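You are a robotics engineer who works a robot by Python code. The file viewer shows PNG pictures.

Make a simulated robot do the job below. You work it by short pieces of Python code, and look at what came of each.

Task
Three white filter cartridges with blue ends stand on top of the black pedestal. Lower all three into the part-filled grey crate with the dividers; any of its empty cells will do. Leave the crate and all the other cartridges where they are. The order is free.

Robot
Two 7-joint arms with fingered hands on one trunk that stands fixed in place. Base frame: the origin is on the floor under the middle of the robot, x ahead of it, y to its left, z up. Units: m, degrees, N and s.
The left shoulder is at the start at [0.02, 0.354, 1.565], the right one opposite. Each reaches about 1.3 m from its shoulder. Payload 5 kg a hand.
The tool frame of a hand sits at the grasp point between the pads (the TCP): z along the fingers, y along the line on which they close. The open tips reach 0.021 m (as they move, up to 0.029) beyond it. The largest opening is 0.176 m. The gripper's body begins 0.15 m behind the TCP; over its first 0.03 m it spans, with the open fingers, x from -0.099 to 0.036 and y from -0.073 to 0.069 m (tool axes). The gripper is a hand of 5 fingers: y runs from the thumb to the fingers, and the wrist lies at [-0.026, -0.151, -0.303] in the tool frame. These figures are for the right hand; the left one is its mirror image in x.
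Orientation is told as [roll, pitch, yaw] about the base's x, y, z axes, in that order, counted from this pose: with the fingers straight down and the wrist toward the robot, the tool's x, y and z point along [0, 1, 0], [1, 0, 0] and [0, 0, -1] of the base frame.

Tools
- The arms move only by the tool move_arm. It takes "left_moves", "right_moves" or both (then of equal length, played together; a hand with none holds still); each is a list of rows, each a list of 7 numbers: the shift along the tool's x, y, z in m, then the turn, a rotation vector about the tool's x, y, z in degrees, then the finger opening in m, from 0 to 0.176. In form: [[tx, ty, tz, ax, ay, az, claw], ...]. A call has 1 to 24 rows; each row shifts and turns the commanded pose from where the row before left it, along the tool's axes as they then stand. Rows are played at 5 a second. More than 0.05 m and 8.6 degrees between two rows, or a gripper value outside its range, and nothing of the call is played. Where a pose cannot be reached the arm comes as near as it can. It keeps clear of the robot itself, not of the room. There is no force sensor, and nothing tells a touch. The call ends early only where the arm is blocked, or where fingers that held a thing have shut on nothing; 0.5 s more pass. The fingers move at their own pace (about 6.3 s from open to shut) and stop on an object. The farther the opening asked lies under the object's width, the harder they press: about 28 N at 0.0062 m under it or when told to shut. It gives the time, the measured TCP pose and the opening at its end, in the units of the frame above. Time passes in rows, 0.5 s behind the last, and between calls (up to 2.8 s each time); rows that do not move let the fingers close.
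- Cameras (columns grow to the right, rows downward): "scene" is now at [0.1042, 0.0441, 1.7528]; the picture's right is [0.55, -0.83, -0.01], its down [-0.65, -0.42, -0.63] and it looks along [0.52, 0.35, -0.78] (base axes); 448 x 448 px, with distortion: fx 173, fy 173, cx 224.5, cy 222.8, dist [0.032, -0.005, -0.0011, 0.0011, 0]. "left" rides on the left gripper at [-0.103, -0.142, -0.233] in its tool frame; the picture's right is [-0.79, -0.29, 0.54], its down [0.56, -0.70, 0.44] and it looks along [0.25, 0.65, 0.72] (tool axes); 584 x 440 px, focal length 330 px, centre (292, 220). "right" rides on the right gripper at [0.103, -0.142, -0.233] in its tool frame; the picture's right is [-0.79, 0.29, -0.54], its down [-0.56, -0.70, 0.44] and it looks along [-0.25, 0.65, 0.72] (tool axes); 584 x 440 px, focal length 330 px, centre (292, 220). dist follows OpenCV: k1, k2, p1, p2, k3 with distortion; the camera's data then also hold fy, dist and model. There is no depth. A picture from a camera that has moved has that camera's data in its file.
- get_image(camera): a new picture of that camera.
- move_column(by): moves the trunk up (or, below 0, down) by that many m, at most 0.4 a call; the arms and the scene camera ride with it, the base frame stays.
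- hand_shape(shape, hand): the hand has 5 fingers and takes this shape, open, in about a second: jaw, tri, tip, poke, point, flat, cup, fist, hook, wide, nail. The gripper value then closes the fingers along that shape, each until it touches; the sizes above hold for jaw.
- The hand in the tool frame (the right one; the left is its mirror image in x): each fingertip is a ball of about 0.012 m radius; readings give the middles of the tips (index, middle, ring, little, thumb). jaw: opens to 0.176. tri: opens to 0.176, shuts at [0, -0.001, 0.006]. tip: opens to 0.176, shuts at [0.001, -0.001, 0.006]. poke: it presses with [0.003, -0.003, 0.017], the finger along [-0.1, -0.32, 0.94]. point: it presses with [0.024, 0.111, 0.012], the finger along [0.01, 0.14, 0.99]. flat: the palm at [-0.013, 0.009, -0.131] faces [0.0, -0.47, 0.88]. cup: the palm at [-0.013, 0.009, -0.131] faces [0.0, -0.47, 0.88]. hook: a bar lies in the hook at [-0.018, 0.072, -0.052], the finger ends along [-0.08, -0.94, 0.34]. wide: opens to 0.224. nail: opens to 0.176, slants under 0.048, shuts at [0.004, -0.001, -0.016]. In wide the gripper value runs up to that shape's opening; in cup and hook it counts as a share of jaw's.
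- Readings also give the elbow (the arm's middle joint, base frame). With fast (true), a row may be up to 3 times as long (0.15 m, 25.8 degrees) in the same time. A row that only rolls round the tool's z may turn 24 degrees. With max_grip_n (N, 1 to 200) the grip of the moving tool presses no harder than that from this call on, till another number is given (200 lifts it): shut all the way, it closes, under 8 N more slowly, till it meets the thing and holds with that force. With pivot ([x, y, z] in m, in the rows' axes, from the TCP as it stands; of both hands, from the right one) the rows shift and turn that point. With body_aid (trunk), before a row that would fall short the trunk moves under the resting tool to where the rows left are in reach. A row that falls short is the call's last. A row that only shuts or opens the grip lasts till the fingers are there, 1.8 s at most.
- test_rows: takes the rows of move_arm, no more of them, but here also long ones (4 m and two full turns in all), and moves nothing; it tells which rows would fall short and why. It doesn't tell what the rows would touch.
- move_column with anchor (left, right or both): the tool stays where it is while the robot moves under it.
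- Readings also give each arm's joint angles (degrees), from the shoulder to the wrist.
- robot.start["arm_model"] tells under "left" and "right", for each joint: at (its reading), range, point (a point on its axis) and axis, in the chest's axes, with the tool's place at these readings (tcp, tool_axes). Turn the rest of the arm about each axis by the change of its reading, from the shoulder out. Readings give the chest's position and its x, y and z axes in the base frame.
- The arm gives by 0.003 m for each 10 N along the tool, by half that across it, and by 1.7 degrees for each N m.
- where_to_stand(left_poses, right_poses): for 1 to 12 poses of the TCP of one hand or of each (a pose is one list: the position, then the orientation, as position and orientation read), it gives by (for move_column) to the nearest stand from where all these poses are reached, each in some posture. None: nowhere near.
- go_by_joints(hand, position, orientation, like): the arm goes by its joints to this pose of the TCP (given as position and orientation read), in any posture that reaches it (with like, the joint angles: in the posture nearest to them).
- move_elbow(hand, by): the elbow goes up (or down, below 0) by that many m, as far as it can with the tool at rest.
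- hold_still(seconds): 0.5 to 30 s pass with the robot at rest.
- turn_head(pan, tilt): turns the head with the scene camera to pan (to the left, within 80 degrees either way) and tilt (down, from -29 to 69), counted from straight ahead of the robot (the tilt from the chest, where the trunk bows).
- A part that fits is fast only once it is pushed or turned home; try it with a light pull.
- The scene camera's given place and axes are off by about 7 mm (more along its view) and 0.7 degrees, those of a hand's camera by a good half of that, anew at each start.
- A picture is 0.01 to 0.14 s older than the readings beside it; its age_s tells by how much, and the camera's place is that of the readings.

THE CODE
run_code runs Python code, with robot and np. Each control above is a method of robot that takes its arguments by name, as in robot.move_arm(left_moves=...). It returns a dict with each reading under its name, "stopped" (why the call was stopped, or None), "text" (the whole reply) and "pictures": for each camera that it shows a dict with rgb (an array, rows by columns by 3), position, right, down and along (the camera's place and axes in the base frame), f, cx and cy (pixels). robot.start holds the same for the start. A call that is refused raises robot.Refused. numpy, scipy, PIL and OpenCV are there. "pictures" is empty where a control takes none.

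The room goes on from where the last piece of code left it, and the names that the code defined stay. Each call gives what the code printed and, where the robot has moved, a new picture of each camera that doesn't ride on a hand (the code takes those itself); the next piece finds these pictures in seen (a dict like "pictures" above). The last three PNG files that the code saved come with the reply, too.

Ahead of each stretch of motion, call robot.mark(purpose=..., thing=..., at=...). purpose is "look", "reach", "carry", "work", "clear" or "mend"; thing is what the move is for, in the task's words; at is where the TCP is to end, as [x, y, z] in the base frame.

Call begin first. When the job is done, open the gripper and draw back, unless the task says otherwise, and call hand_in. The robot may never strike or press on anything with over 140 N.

Request:
begin()

```text
The code runs in /workdir/runs/start0.
time_s: 0.0
left_position: [0.255, 1.052, 1.2204]
left_orientation: [0.1, 0.1, 0.0]
left_gripper_width: 0.1756
left_shape: jaw
left_fingertips: [[-0.0102, 0.0998, 0.0065], [0.0189, 0.1, 0.007], [0.0479, 0.1009, 0.0002], [0.0748, 0.0978, -0.0319], [-0.0001, -0.1009, 0.0045]]
left_joint angles: [90.3, 42.1, 94.6, 90.5, 118.7, 110.3, 51.5]
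left_elbow: [0.3645, 0.7175, 1.5629]
right_position: [0.6558, 0.0931, 1.2757]
right_orientation: [0.1, 0.0, 0.0]
right_gripper_width: 0.1755
right_shape: jaw
right_fingertips: [[0.0099, 0.0995, 0.0061], [-0.0193, 0.1004, 0.006], [-0.0483, 0.101, -0.0004], [-0.075, 0.0976, -0.0317], [0.0005, -0.1005, 0.0037]]
right_joint angles: [81.6, 7.8, -79.5, 107.8, 46.0, -104.3, 89.8]
right_elbow: [0.5163, -0.3872, 1.4973]
trunk travel left (down, up): [-0.722, 0.079]
chest position: [0.023, -0.0024, 1.5639]
chest axes: [[0.9999, 0.0, -0.0155], [0.0, 1.0, 0.0007], [0.0155, -0.0007, 0.9999]]
head pan, tilt: [33.5, 50.2]
at 0 s; pictures: scene
```

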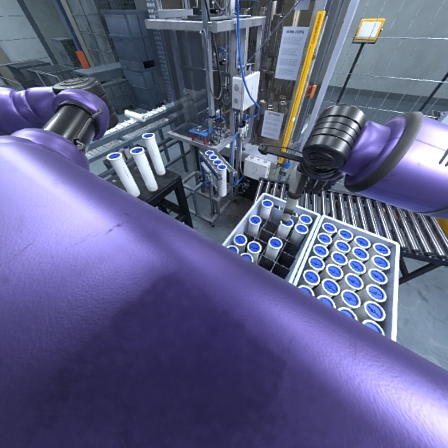

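```python
from PIL import Image
import json
print({k:v for k,v in robot.start.items() if k not in ('pictures','text')})
def save(p,name,s=1):
    im=Image.fromarray(p['rgb'])
    if s!=1: im=im.resize((int(im.width*s),int(im.height*s)),Image.LANCZOS)
    im.save(name)
P={}
for c in ['scene','left','right']:
    r=robot.get_image(camera=c)
    p=r['pictures'][c]; P[c]=p
    print(c,{k:v for k,v in p.items() if k!='rgb'})
    save(p,c+'.png',2.5 if c=='scene' else 2)
```

```text
{'stopped': None, 'time_s': 0.0, 'left_position': [0.255, 1.052, 1.2204], 'left_orientation': [0.1, 0.1, 0.0], 'left_gripper_width': 0.1756, 'left_shape': 'jaw', 'left_fingertips': [[-0.0102, 0.0998, 0.0065], [0.0189, 0.1, 0.007], [0.0479, 0.1009, 0.0002], [0.0748, 0.0978, -0.0319], [-0.0001, -0.1009, 0.0045]], 'left_joint angles': [90.3, 42.1, 94.6, 90.5, 118.7, 110.3, 51.5], 'left_elbow': [0.3645, 0.7175, 1.5629], 'right_position': [0.6558, 0.0931, 1.2757], 'right_orientation': [0.1, 0.0, 0.0], 'right_gripper_width': 0.1755, 'right_shape': 'jaw', 'right_fingertips': [[0.0099, 0.0995, 0.0061], [-0.0193, 0.1004, 0.006], [-0.0483, 0.101, -0.0004], [-0.075, 0.0976, -0.0317], [0.0005, -0.1005, 0.0037]], 'right_joint angles': [81.6, 7.8, -79.5, 107.8, 46.0, -104.3, 89.8], 'right_elbow': [0.5163, -0.3872, 1.4973], 'trunk travel left (down, up)': [-0.722, 0.079], 'chest position': [0.023, -0.0024, 1.5639], 'chest axes': [[0.9999, 0.0, -0.0155], [0.0, 1.0, 0.0007], [0.0155, -0.0007, 0.9999]], 'head pan, tilt': [33.5, 50.2], 'arm_model': {'left': {'at': [90.29, 42.13, 94.59, 90.47, 118.67, 110.32, 51.47], 'range': [[-66.0, 170.0], [-23.0, 147.0], [-147.0, 147.0], [2.0, 144.0], [-164.0, 164.0], [-115.0, 115.0], [-172.0, 172.0]], 'point': [[-0.0025, 0.2693, 0.0002], [-0.0025, 0.3551, 0.0001], [0.1085, 0.4556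, 0.0022], [0.3431, 0.7171, 0.0037], [0.2709, 0.8502, -0.0096], [0.06, 1.0801, -0.039], [0.0944, 1.0801, -0.0819]], 'axis': [[0.0, -1.0, 0.0007], [-0.0195, 0.0007, 0.9998], [-0.7415, -0.6708, -0.014], [-0.0731, 0.06, 0.9955], [0.6731, -0.7336, 0.0936], [-0.6106, -0.6227, -0.4893], [-0.625, -0.0004, 0.7806]], 'slides': [False, False, False, False, False, False, False], 'tcp': [0.2196, 1.054, -0.3371], 'tool_axes': [[-0.0001, 1.0, 0.0005], [0.9996, 0.0001, 0.0294], [0.0294, 0.0005, -0.9996]]}, 'right': {'at': [81.58, 7.78, -79.48, 107.78, 45.99, -104.31, 89.79], 'range': [[-66.0, 170.0], [-23.0, 147.0], [-147.0, 147.0], [2.0, 144.0], [-164.0, 164.0], [-115.0, 115.0], [-172.0, 172.0]], 'point': [[-0.0025, -0.2674, 0.0005], [-0.0025, -0.3532, 0.0006], [0.1446, -0.3735, -0.019], [0.4935, -0.385, -0.0588], [0.5073, -0.2359, -0.0328], [0.4599, 0.0677, 0.0283], [0.4943, 0.0677, -0.0146]], 'axis': [[0.0, -1.0, 0.0007], [-0.1322, -0.0007, -0.9912], [0.9821, -0.1355, -0.1309], [0.1055, -0.1802, 0.978], [-0.1513, 0.9691, 0.1949], [0.7801, -0.004, 0.6256], [0.6256, -0.0004, -0.7802]], 'slides': [False, False, False, False, False, False, False], 'tcp': [0.6197, 0.0939, -0.2697], 'tool_axes': [[0.0005, 1.0, -0.0001], [0.9995, -0.0005, 0.0301], [0.0301, -0.0001, -0.9995]]}}}
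scene {'position': array([0.1042, 0.0441, 1.7528]), 'right': array([ 0.5512, -0.8343, -0.0085]), 'down': array([-0.6504, -0.4233, -0.6308]), 'along': array([ 0.5227,  0.3532, -0.7759]), 'f': 173.0, 'cx': 224.5, 'cy': 222.8, 'fy': 173.0, 'dist': array([ 0.032 , -0.005 , -0.0011,  0.0011,  0.    ]), 'model': 'radial', 'age_s': 0.027}
left {'position': array([0.1122, 0.9488, 1.454 ]), 'right': array([-0.2876, -0.79  , -0.5415]), 'down': array([-0.7026,  0.5583, -0.4413]), 'along': array([ 0.6509,  0.2536, -0.7155]), 'f': 329.7, 'cx': 292.0, 'cy': 220.0, 'age_s': 0.041}
right {'position': array([0.515 , 0.195 , 1.5076]), 'right': array([ 0.2862, -0.7923,  0.5389]), 'down': array([-0.7027, -0.5559, -0.444 ]), 'along': array([ 0.6513, -0.2517, -0.7158]), 'f': 329.7, 'cx': 292.0, 'cy': 220.0, 'age_s': 0.033}
at 0 s; pictures: scene.png, left.png, right.png
```

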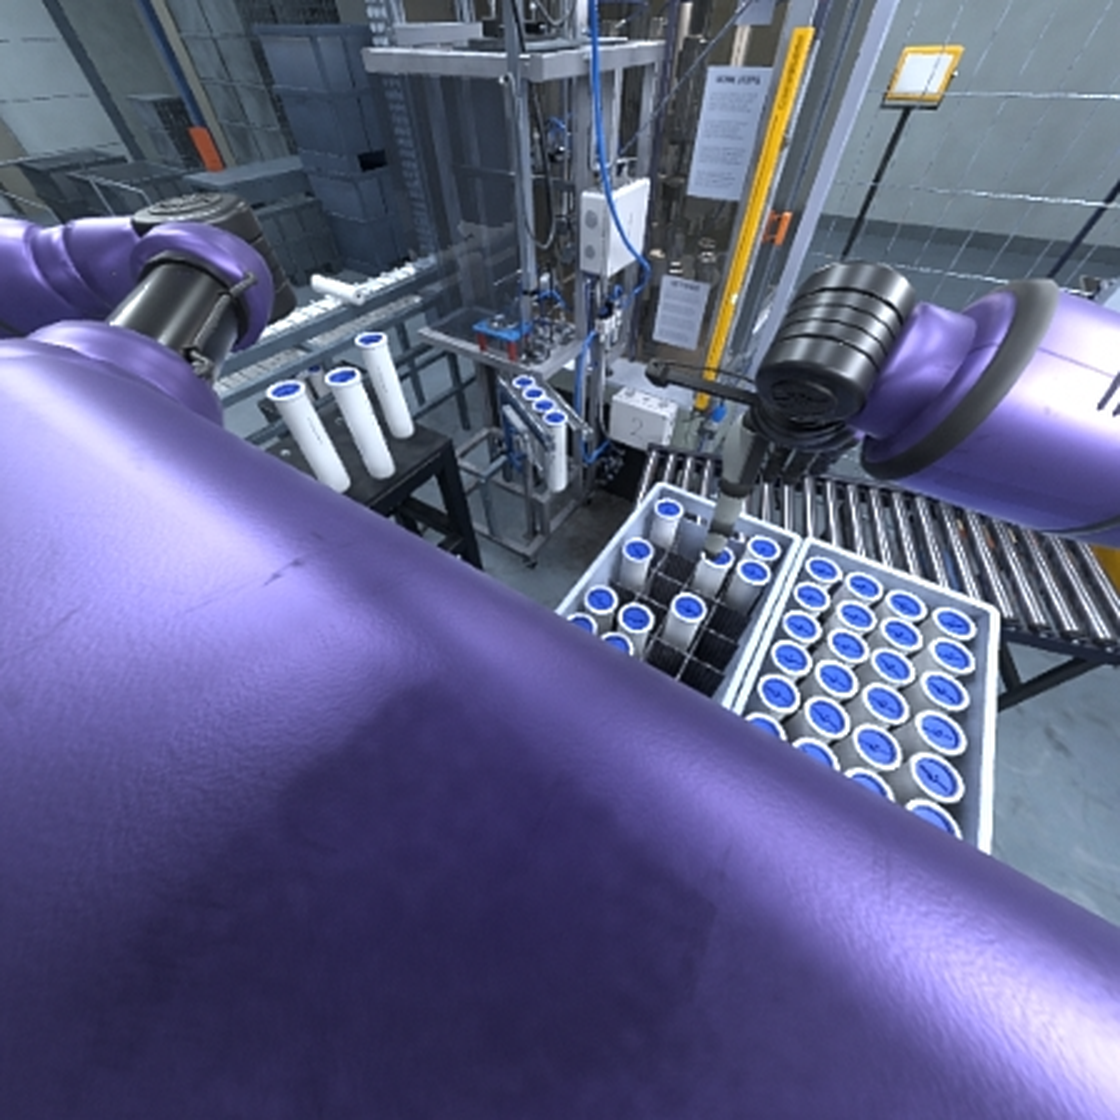

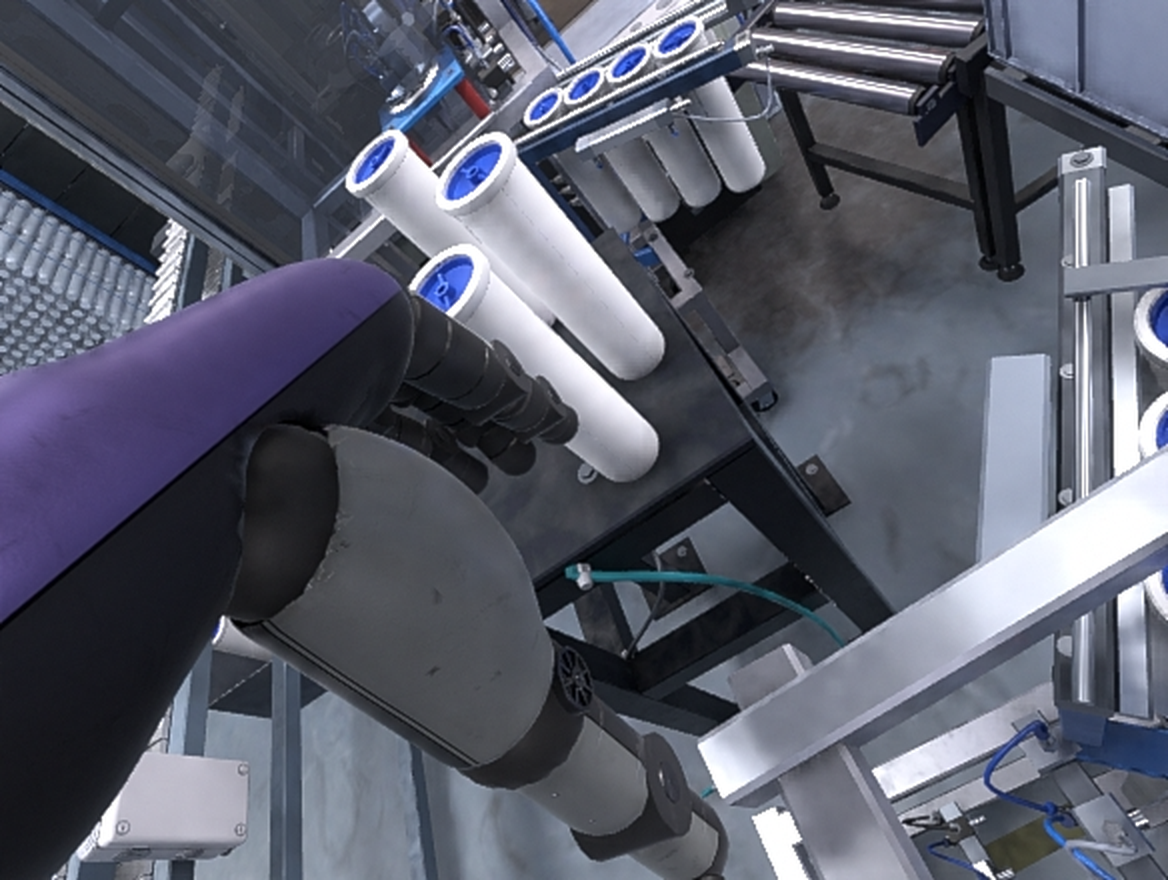

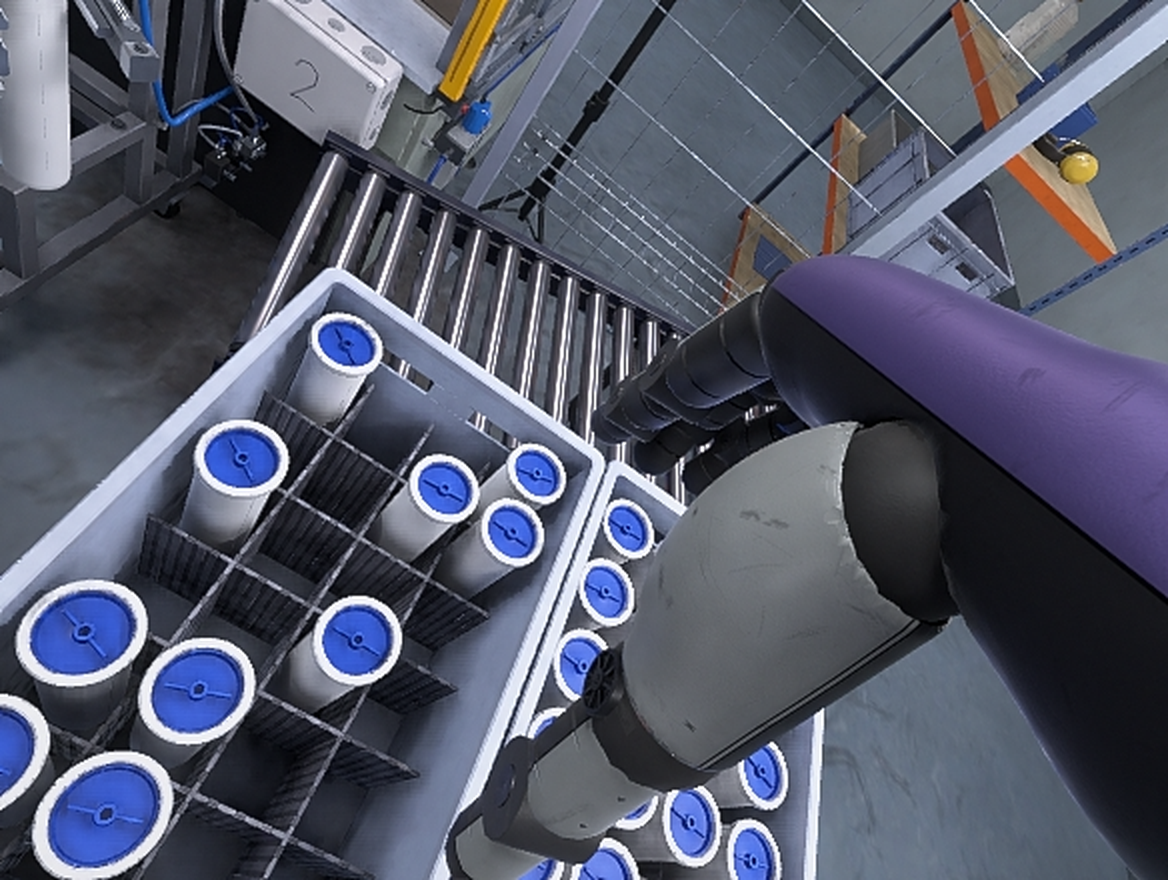

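```python
import cv2
from scipy.spatial.transform import Rotation as Rot
def Rcam(p):
    R=np.array([p['right'],p['down'],p['along']],float).T
    U,S,Vt=np.linalg.svd(R); return U@Vt
def Kof(p): return np.array([[p['f'],0,p['cx']],[0,p.get('fy',p['f']),p['cy']],[0,0,1.]])
def ray(p,u,v):
    d=np.array(p.get('dist',np.zeros(5)),float)
    x=cv2.undistortPoints(np.array([[[u,v]]],float),Kof(p),d)[0,0]
    w=Rcam(p)@np.array([x[0],x[1],1]); return np.array(p['position'],float),w/np.linalg.norm(w)
def proj(p,X):
    X=np.atleast_2d(np.array(X,float)); Xc=(X-p['position'])@Rcam(p)
    d=np.array(p.get('dist',np.zeros(5)),float)
    return cv2.projectPoints(Xc,np.zeros(3),np.zeros(3),Kof(p),d)[0][:,0]
def tri(rs):
    A=np.zeros((3,3));b=np.zeros(3)
    for o,d in rs:
        M=np.eye(3)-np.outer(d,d);A+=M;b+=M@o
    X=np.linalg.solve(A,b)
    return X,[round(float(np.linalg.norm(np.cross(X-o,d))),4) for o,d in rs]
def onz(p,u,v,z):
    o,d=ray(p,u,v); return o+d*(z-o[2])/d[2]
np.set_printoptions(precision=4,suppress=True)
S=lambda u,v:((u+.5)/2.5-.5,(v+.5)/2.5-.5)
H=lambda u,v:((u+.5)/2-.5,(v+.5)/2-.5)
for s,l in [((287,389),(445,287)),((343,376),(477,172)),((371,341),(376,163))]:
    print(tri([ray(P['scene'],*S(*s)),ray(P['left'],*H(*l))]))
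for s,l in zip([(668,509),(637,549),(716,557),(763,549),(754,572),(688,606),(601,598),(634,617),(617,645)],[(346,344),(241,457),(443,488),(537,473),(512,533),(357,639),(82,632),(198,690),(105,814)]):
    print(tri([ray(P['scene'],*S(*s)),ray(P['right'],*H(*l))]))
def crop(p,box,s,name):
    im=Image.fromarray(p['rgb']).crop(box); im=im.resize((im.width*s,im.height*s),Image.BICUBIC); im.save(name)
crop(P['scene'],(85,115,205,235),9,'a.png')
crop(P['left'],(150,40,410,290),4,'b.png')
crop(P['scene'],(210,175,340,305),8,'c.png')
```

```text
(array([0.5326, 1.0889, 1.218 ]), [0.003, 0.003])
(array([0.6432, 1.0333, 1.216 ]), [0.0034, 0.0034])
(array([0.8115, 1.1298, 1.2127]), [0.0004, 0.0004])
(array([0.9716, 0.2773, 0.9134]), [0.0007, 0.0007])
(array([0.8043, 0.2839, 0.9053]), [0.0011, 0.0011])
(array([0.8986, 0.1085, 0.8934]), [0.0001, 0.0001])
(array([0.9869, 0.0189, 0.894 ]), [0.0009, 0.0009])
(array([0.8984, 0.0155, 0.8956]), [0.0027, 0.0027])
(array([0.7148, 0.109 , 0.9029]), [0.001, 0.001])
(array([0.6255, 0.2871, 0.902 ]), [0.0001, 0.0001])
(array([0.625 , 0.1977, 0.8977]), [0.0016, 0.0016])
(array([0.5356, 0.1975, 0.9067]), [0.0018, 0.0018])
at 0 s; pictures: a.png, b.png, c.png
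```

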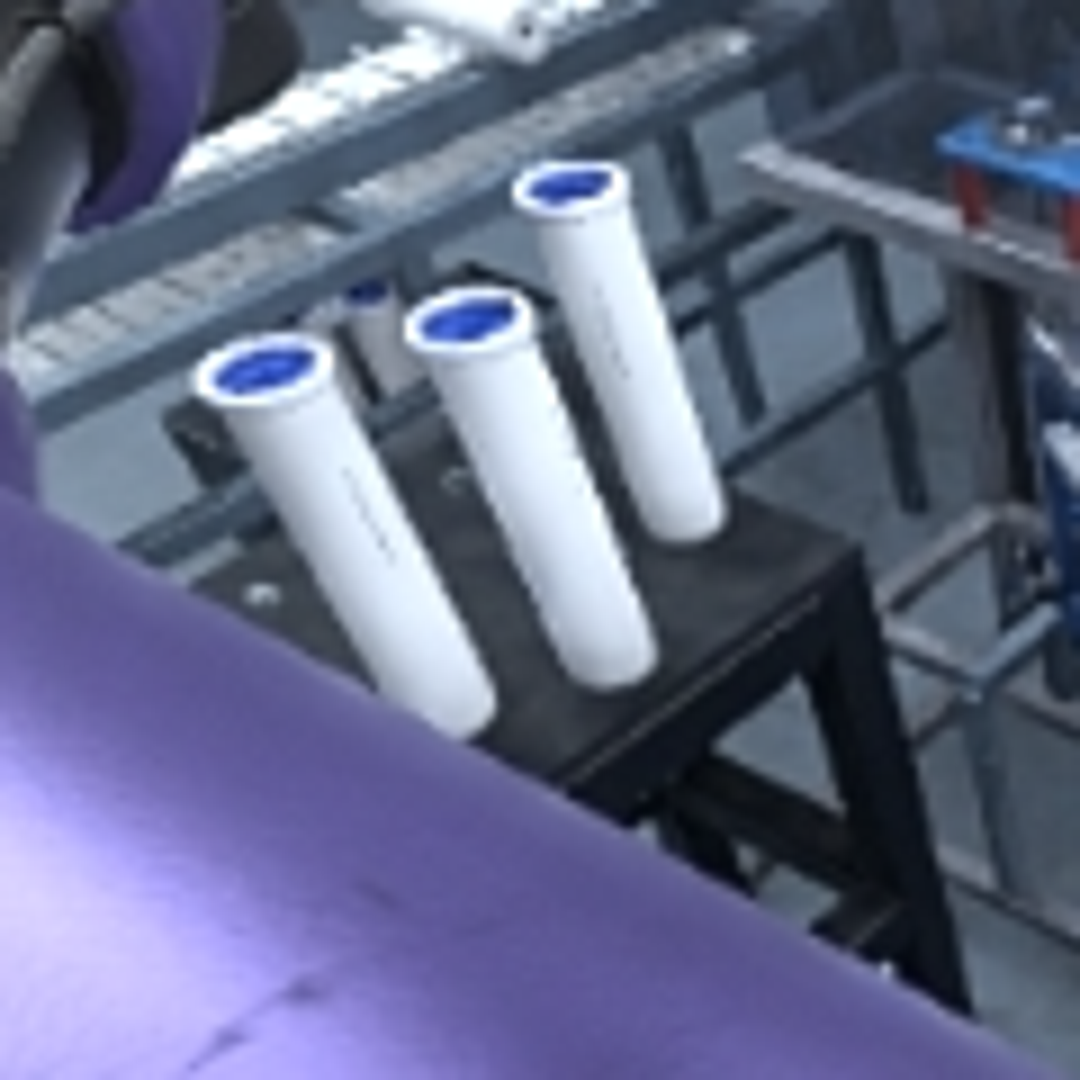

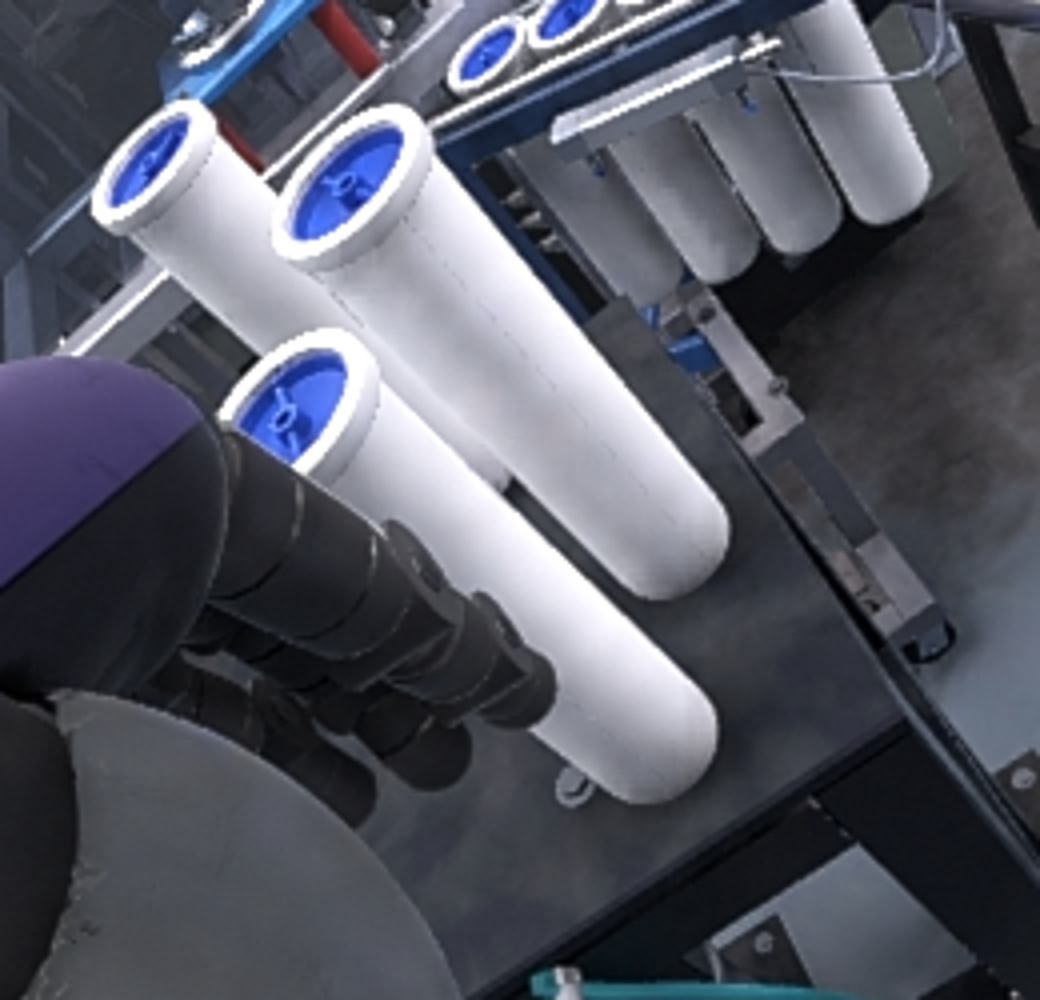

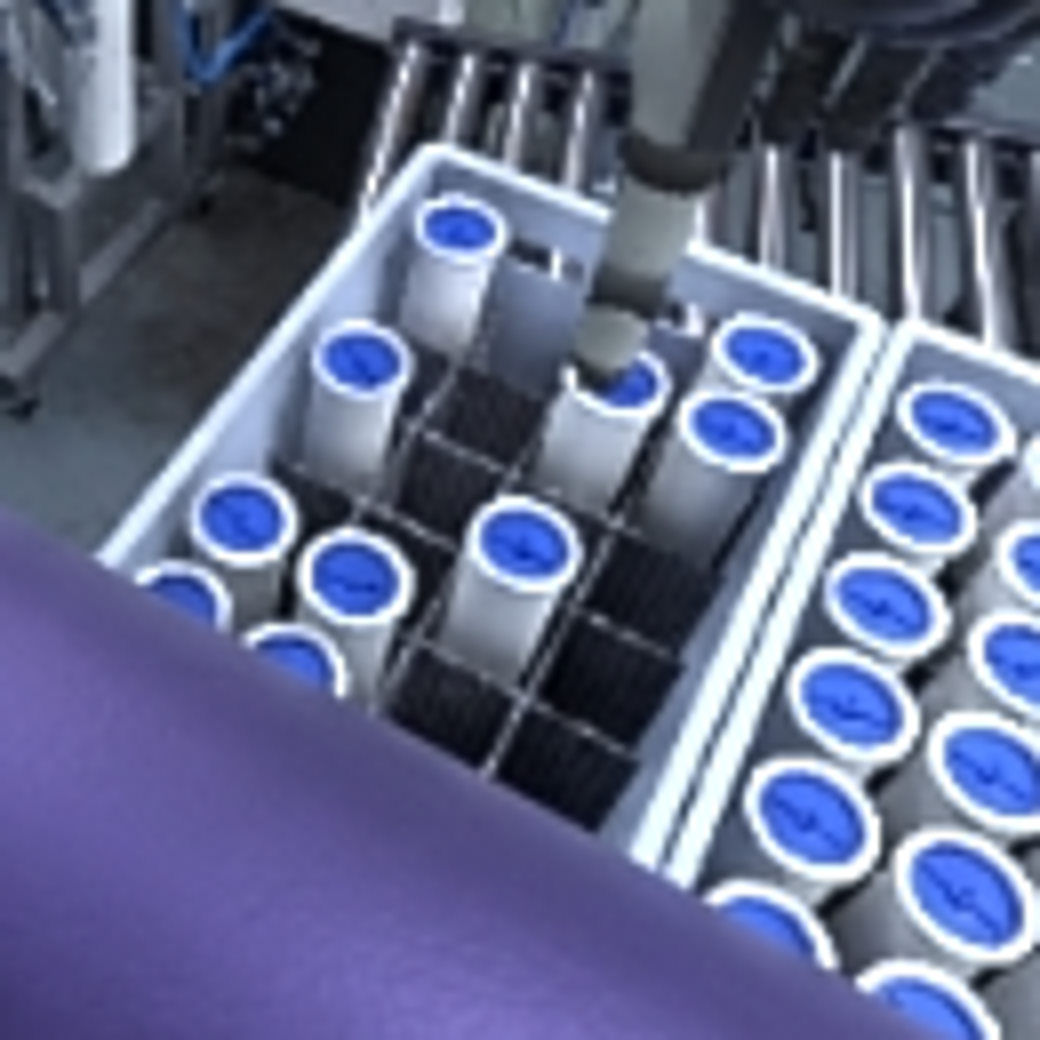

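```python
def avg_img(c,n=5):
    ps=[robot.get_image(camera=c)['pictures'][c] for i in range(n)]
    p=dict(ps[-1]); p['rgb']=np.mean([q['rgb'].astype(float) for q in ps],0).round().astype(np.uint8); return p
P0={c:avg_img(c) for c in ['scene','left','right']}
from PIL import ImageDraw
def gcrop(p,box,s,name,gam=1.0,polys=None,step=10):
    a=(255*(p['rgb']/255.)**gam).astype(np.uint8)
    im=Image.fromarray(a).crop(box); im=im.resize((int(im.width*s),int(im.height*s)),Image.BICUBIC)
    d=ImageDraw.Draw(im)
    T=lambda u,v:((u-box[0]+.5)*s-.5,(v-box[1]+.5)*s-.5)
    for u in range((box[0]//step+1)*step,box[2],step):
        x,_=T(u,0); d.line([(x,0),(x,6)],fill='yellow'); d.text((x+1,6),str(u),fill='yellow')
    for v in range((box[1]//step+1)*step,box[3],step):
        _,y=T(0,v); d.line([(0,y),(6,y)],fill='yellow'); d.text((8,y-5),str(v),fill='yellow')
    for pl in polys or []:
        X,col=pl
        X=np.atleast_2d(X)
        if ((X-p['position'])@Rcam(p))[:,2].min()<0.02: continue
        uv=[T(*q) for q in proj(p,X)]
        if len(uv)==1:
            x,y=uv[0]; d.line([(x-5,y),(x+5,y)],fill=col); d.line([(x,y-5),(x,y+5)],fill=col)
        else: d.line(uv,fill=col)
    im.save(name)
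gcrop(P0['right'],(50,120,310,330),5,'a.png',0.7)
gcrop(P0['right'],(0,260,260,440),5,'b.png',0.7)
gcrop(P0['scene'],(220,185,330,295),10,'c.png',0.7)
print(robot.get_image(camera='scene')['text'])
```

```text
taken
at 0 s; pictures: a.png, b.png, c.png
```

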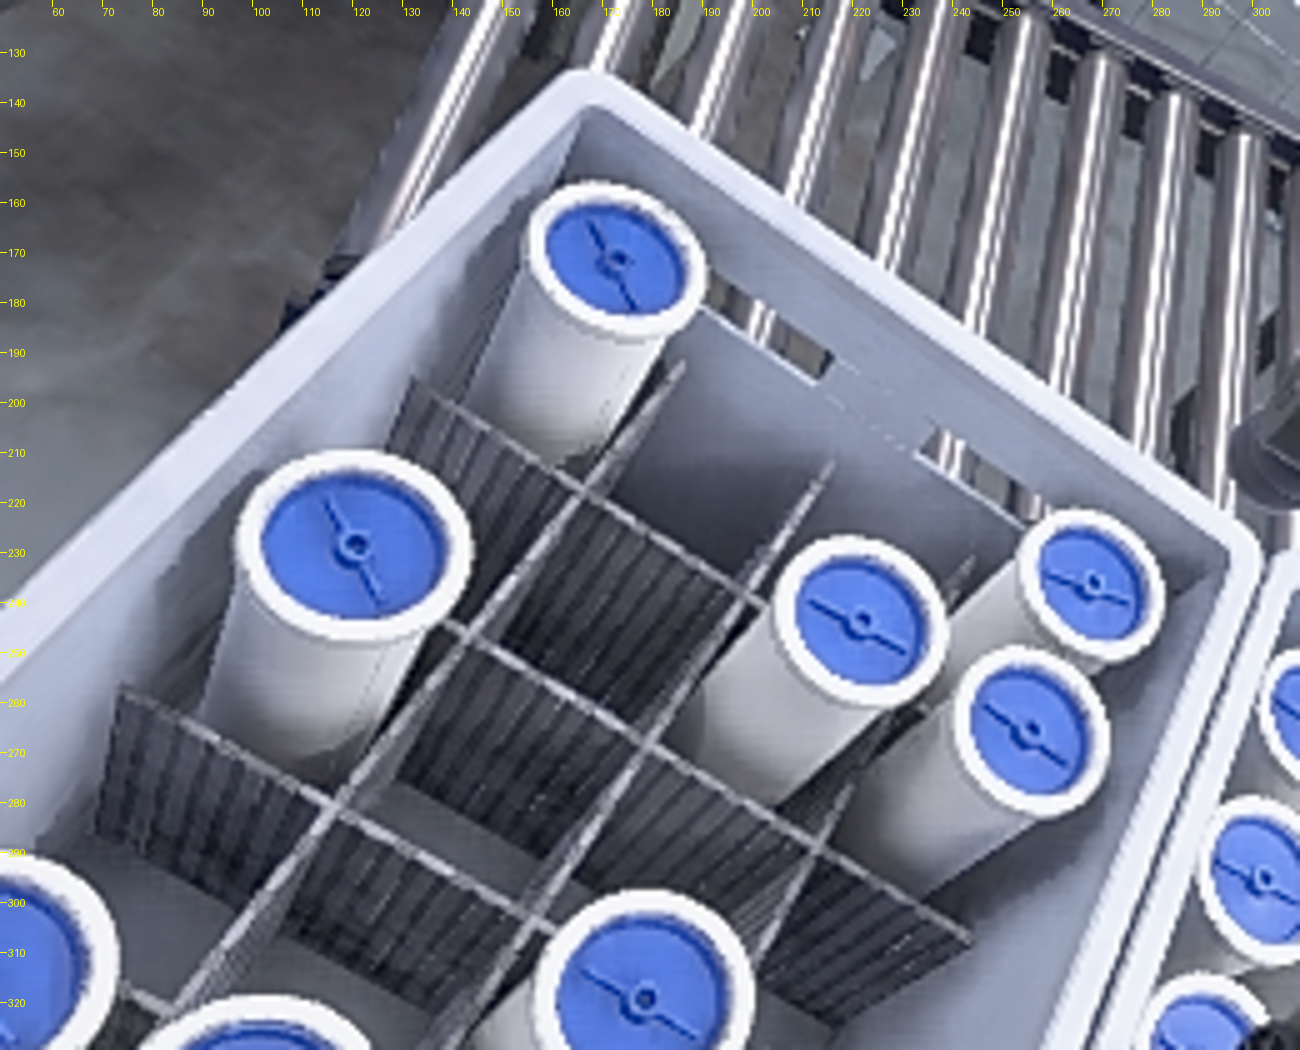

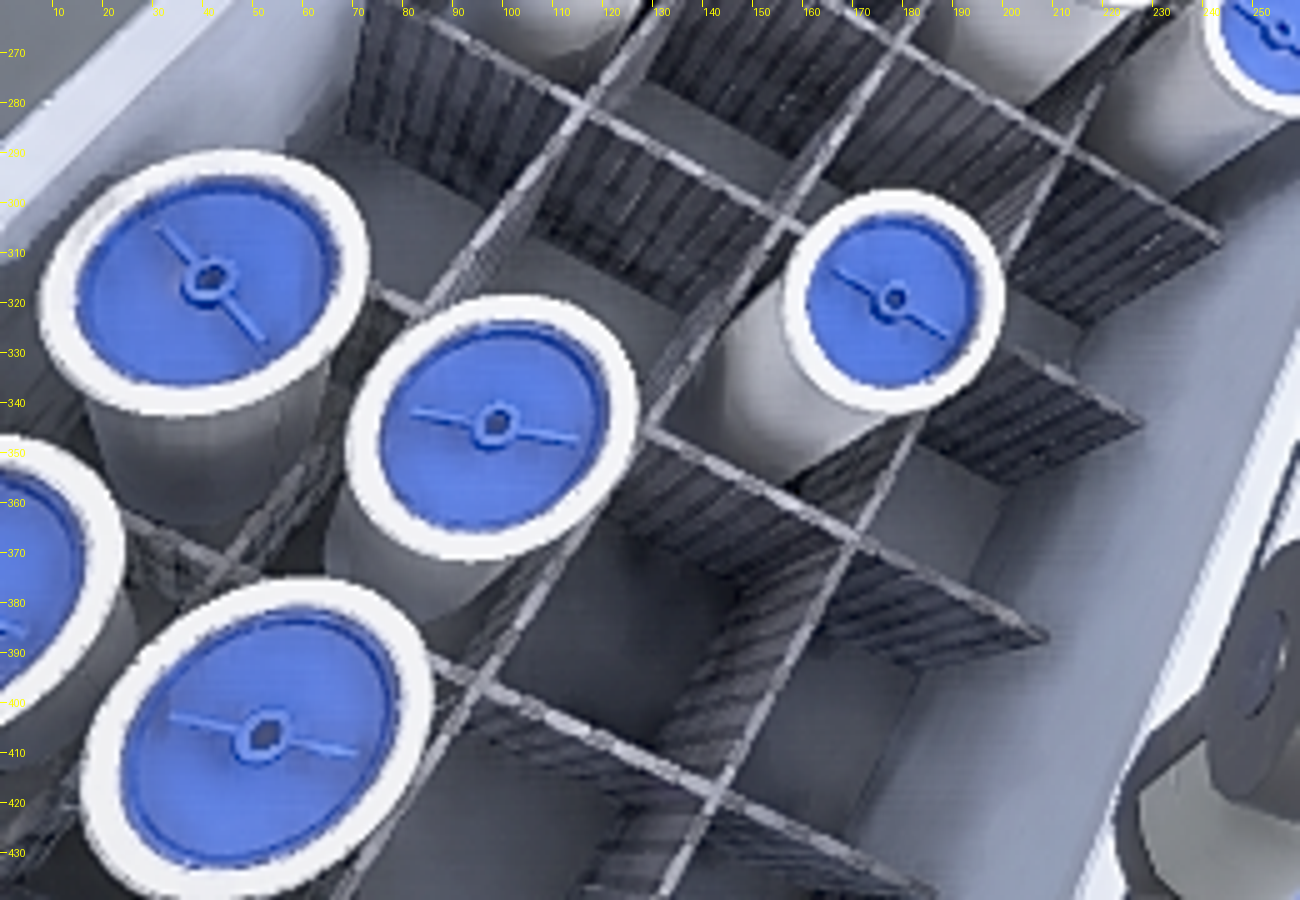

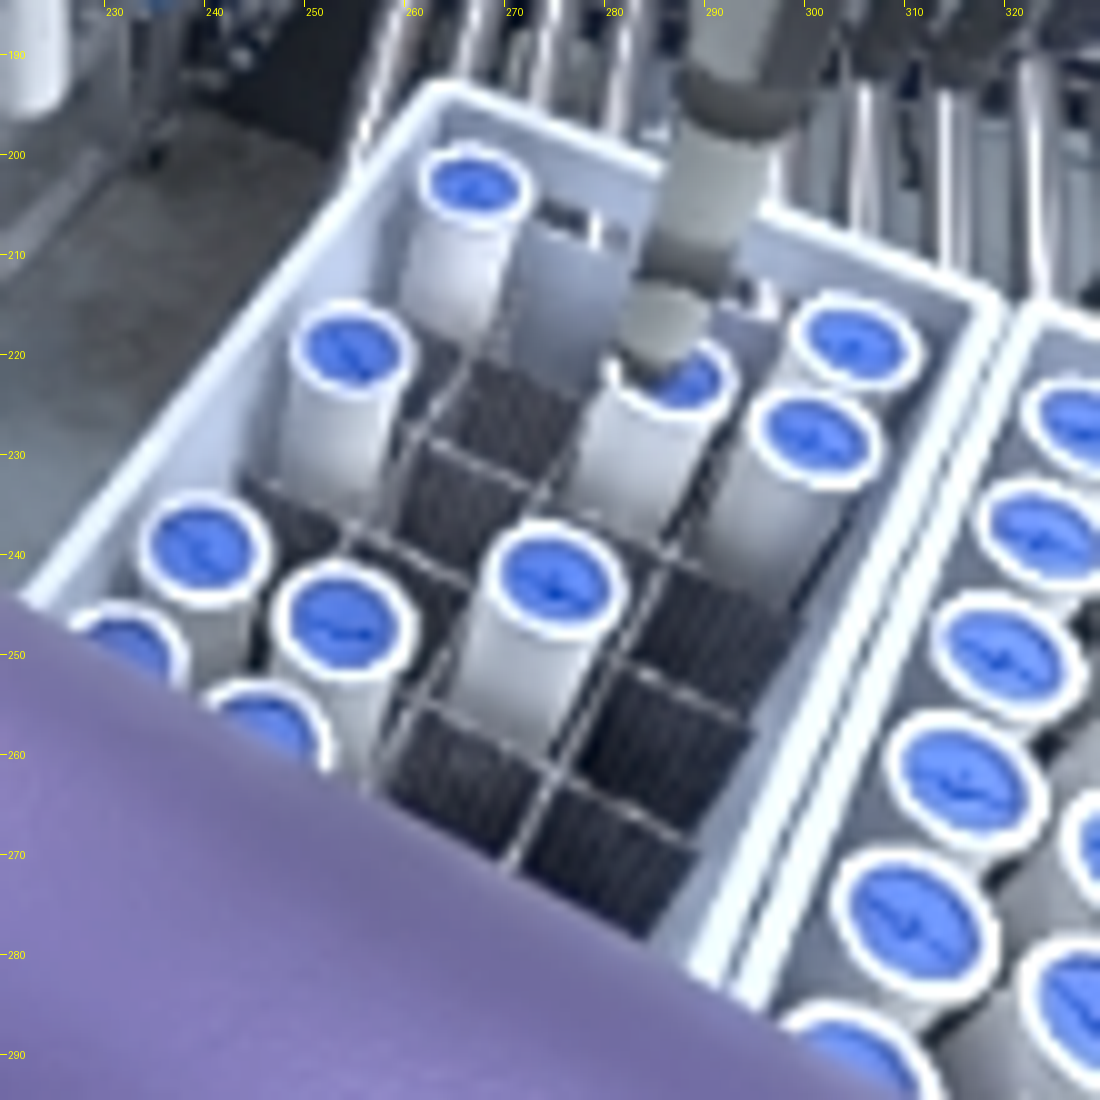

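```python
def C(box,s): return lambda x,y:((x+.5)/s-.5+box[0],(y+.5)/s-.5+box[1])
ca=C((50,120),5); cb=C((0,260),5); cc=C((220,185),10)
sc,rt,lf=P0['scene'],P0['right'],P0['left']
for n,s,r in [('AB/.85',cc(415,430),ca(468,636)),('AB/.76',cc(352,527),ca(335,808)),('BC/.85',cc(537,490),ca(648,742)),('CD/.85',cc(668,557),ca(820,846)),('CD/.76',cc(615,660),cb(990,333)),('CD/.67',cc(555,775),cb(858,538)),('BC/.67',cc(415,700),cb(645,428)),('end .76',cc(752,730),cb(1142,424)),('end .67',cc(698,848),cb(1047,637)),('cornerFL',cc(442,90),ca(588,86)),('cornerFR',cc(995,305),ca(1245,545))]:
    print(n,tri([ray(sc,*s),ray(rt,*r)]))
# floor of crate: divider end at D .85 : top (1222,240) bottom (1085,325)
top=onz(rt,*cb(1222,240),0.74); o,d=ray(rt,*cb(1085,325)); 
print(top,tri([(o,d),(top,np.array([0,0,1.]))]))
top=onz(rt,*ca(122,688),0.74); o,d=ray(rt,*ca(97,830)); 
print(top,tri([(o,d),(top,np.array([0,0,1.]))]))
def circ(c,r,ax=(0,0,1),n=48):
    ax=np.array(ax,float);ax/=np.linalg.norm(ax);a=np.cross(ax,[1,0,0]);a/=np.linalg.norm(a);b=np.cross(ax,a)
    t=np.linspace(0,2*np.pi,n+1)[:,None]; return np.array(c)+r*(np.cos(t)*a+np.sin(t)*b)
tops=[np.array([0.5326,1.0889,1.218]),np.array([0.6432,1.0333,1.216]),np.array([0.8115,1.1298,1.2127])]
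pl=[]
for t in tops:
    pl+=[(circ(t,.0385),'red'),(circ(t-[0,0,.30],.033),'lime')]
gcrop(lf,(150,40,410,290),4,'a.png',1,pl)
gcrop(sc,(85,115,205,235),9,'b.png',1,pl)
gcrop(lf,(300,0,584,440),3,'c.png',0.8,step=20)
```

```text
AB/.85 (array([0.8386, 0.2386, 0.8136]), [0.0014, 0.0014])
AB/.76 (array([0.7557, 0.2406, 0.7964]), [0.0021, 0.0021])
BC/.85 (array([0.8426, 0.1508, 0.8061]), [0.0007, 0.0007])
CD/.85 (array([0.8458, 0.0595, 0.7973]), [0.0005, 0.0005])
CD/.76 (array([0.7505, 0.0567, 0.806 ]), [0.0034, 0.0034])
CD/.67 (array([0.6655, 0.0596, 0.7885]), [0.0002, 0.0002])
BC/.67 (array([0.6667, 0.1517, 0.7866]), [0.0006, 0.0006])
end .76 (array([ 0.7534, -0.0269,  0.7965]), [0.0006, 0.0006])
end .67 (array([ 0.6632, -0.0265,  0.7953]), [0.0007, 0.0007])
cornerFL (array([1.0188, 0.328 , 0.9419]), [0.0012, 0.0012])
cornerFR (array([ 1.0528, -0.0431,  0.9084]), [0.0031, 0.0031])
[ 0.8709 -0.044   0.74  ] (array([ 0.8702, -0.045 ,  0.5505]), [0.0013, 0.0013])
[0.7768 0.3383 0.74  ] (array([0.7769, 0.3381, 0.5447]), [0.0001, 0.0001])
at 0 s; pictures: a.png, b.png, c.png
```

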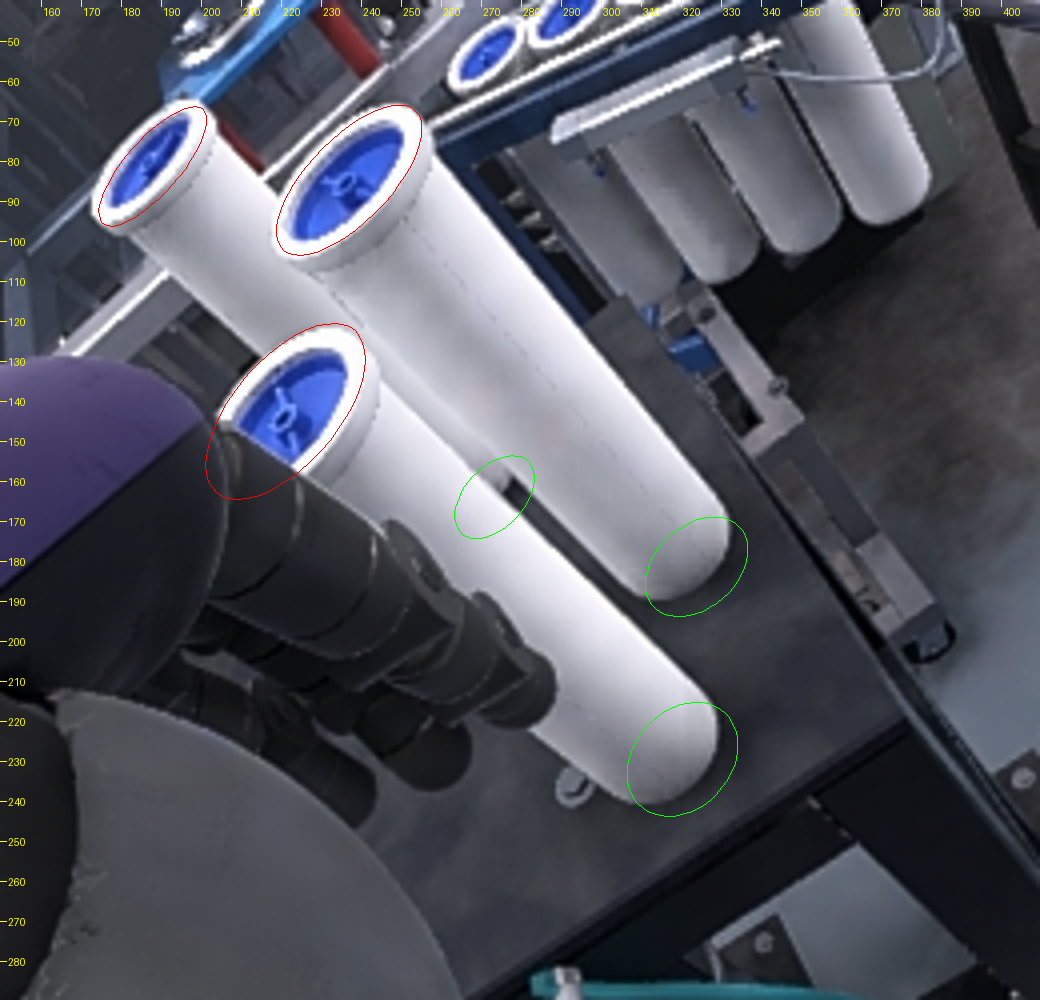

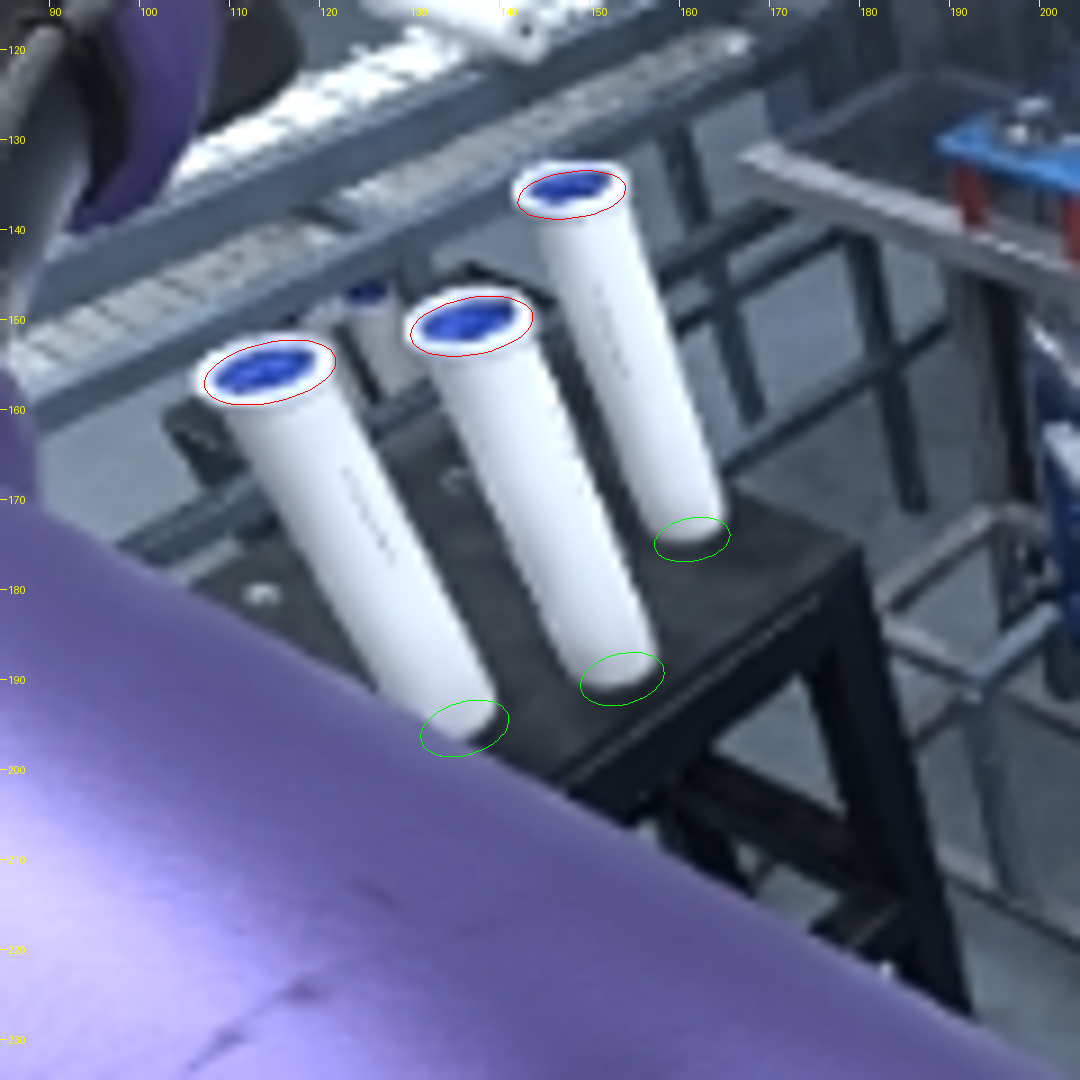

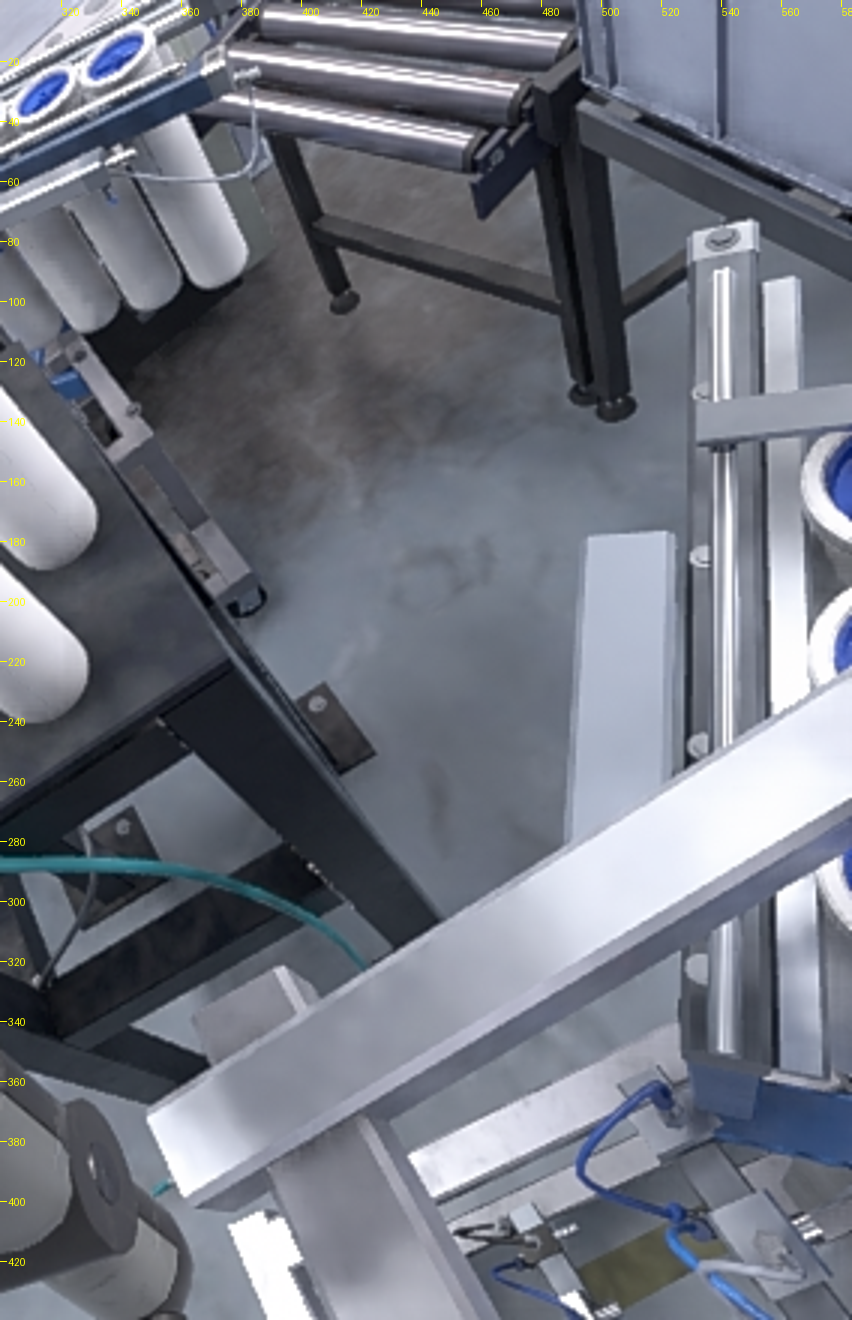

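```python
gcrop(rt,(220,0,584,260),3.5,'a.png',0.8,step=20)
gcrop(sc,(130,0,448,260),4,'b.png',0.8,step=20)
gcrop(lf,(0,0,320,240),4,'c.png',0.7,step=20)
for n,uv in [('post1',(470,205)),('post1b',(590,10)),('post2',(845,255)),('post2b',(1160,20))]:
    o,d=ray(rt,*H(*uv)); print(n,np.degrees(np.arctan2(d[1],d[0])),onz(rt,*H(*uv),0))
# chute cartridges of far machine
for s,l in [((523,382),(543,107)),((532,393),(585,86)),((543,405),(628,63)),((555,418),(678,37))]:
    print(tri([ray(sc,*S(*s)),ray(lf,*H(*l))]))
for yaw in [0,20,45]:
    print(yaw,robot.where_to_stand(left_poses=[[0.8115,1.13,1.2,0,0,yaw],[0.8115,1.13,1.29,0,0,yaw],[0.533,1.089,1.29,0,0,yaw],[0.895,0.198,0.89,0,0,yaw],[0.895,0.198,1.27,0,0,yaw],[0.715,0.018,0.89,0,0,yaw],[0.715,0.018,1.27,0,0,yaw]])['text'])
```

```text
post1 5.655688897454614 [2.49   0.3906 0.    ]
post1b 5.373674580995683 [4.4945 0.5693 0.    ]
post2 -22.993953286832472 [ 4.3519 -1.4332  0.    ]
post2b -23.569490425910995 [-53.5035  23.7609   0.    ]
(array([1.2436, 0.9718, 0.9473]), [0.0005, 0.0005])
(array([1.1983, 0.8992, 0.9491]), [0.0006, 0.0006])
(array([1.1633, 0.8285, 0.9466]), [0.0005, 0.0005])
(array([1.1246, 0.7539, 0.945 ]), [0.0005, 0.0005])
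0 by: None
20 by: None
45 by: None
at 0 s; pictures: scene, a.png, b.png, c.png
```

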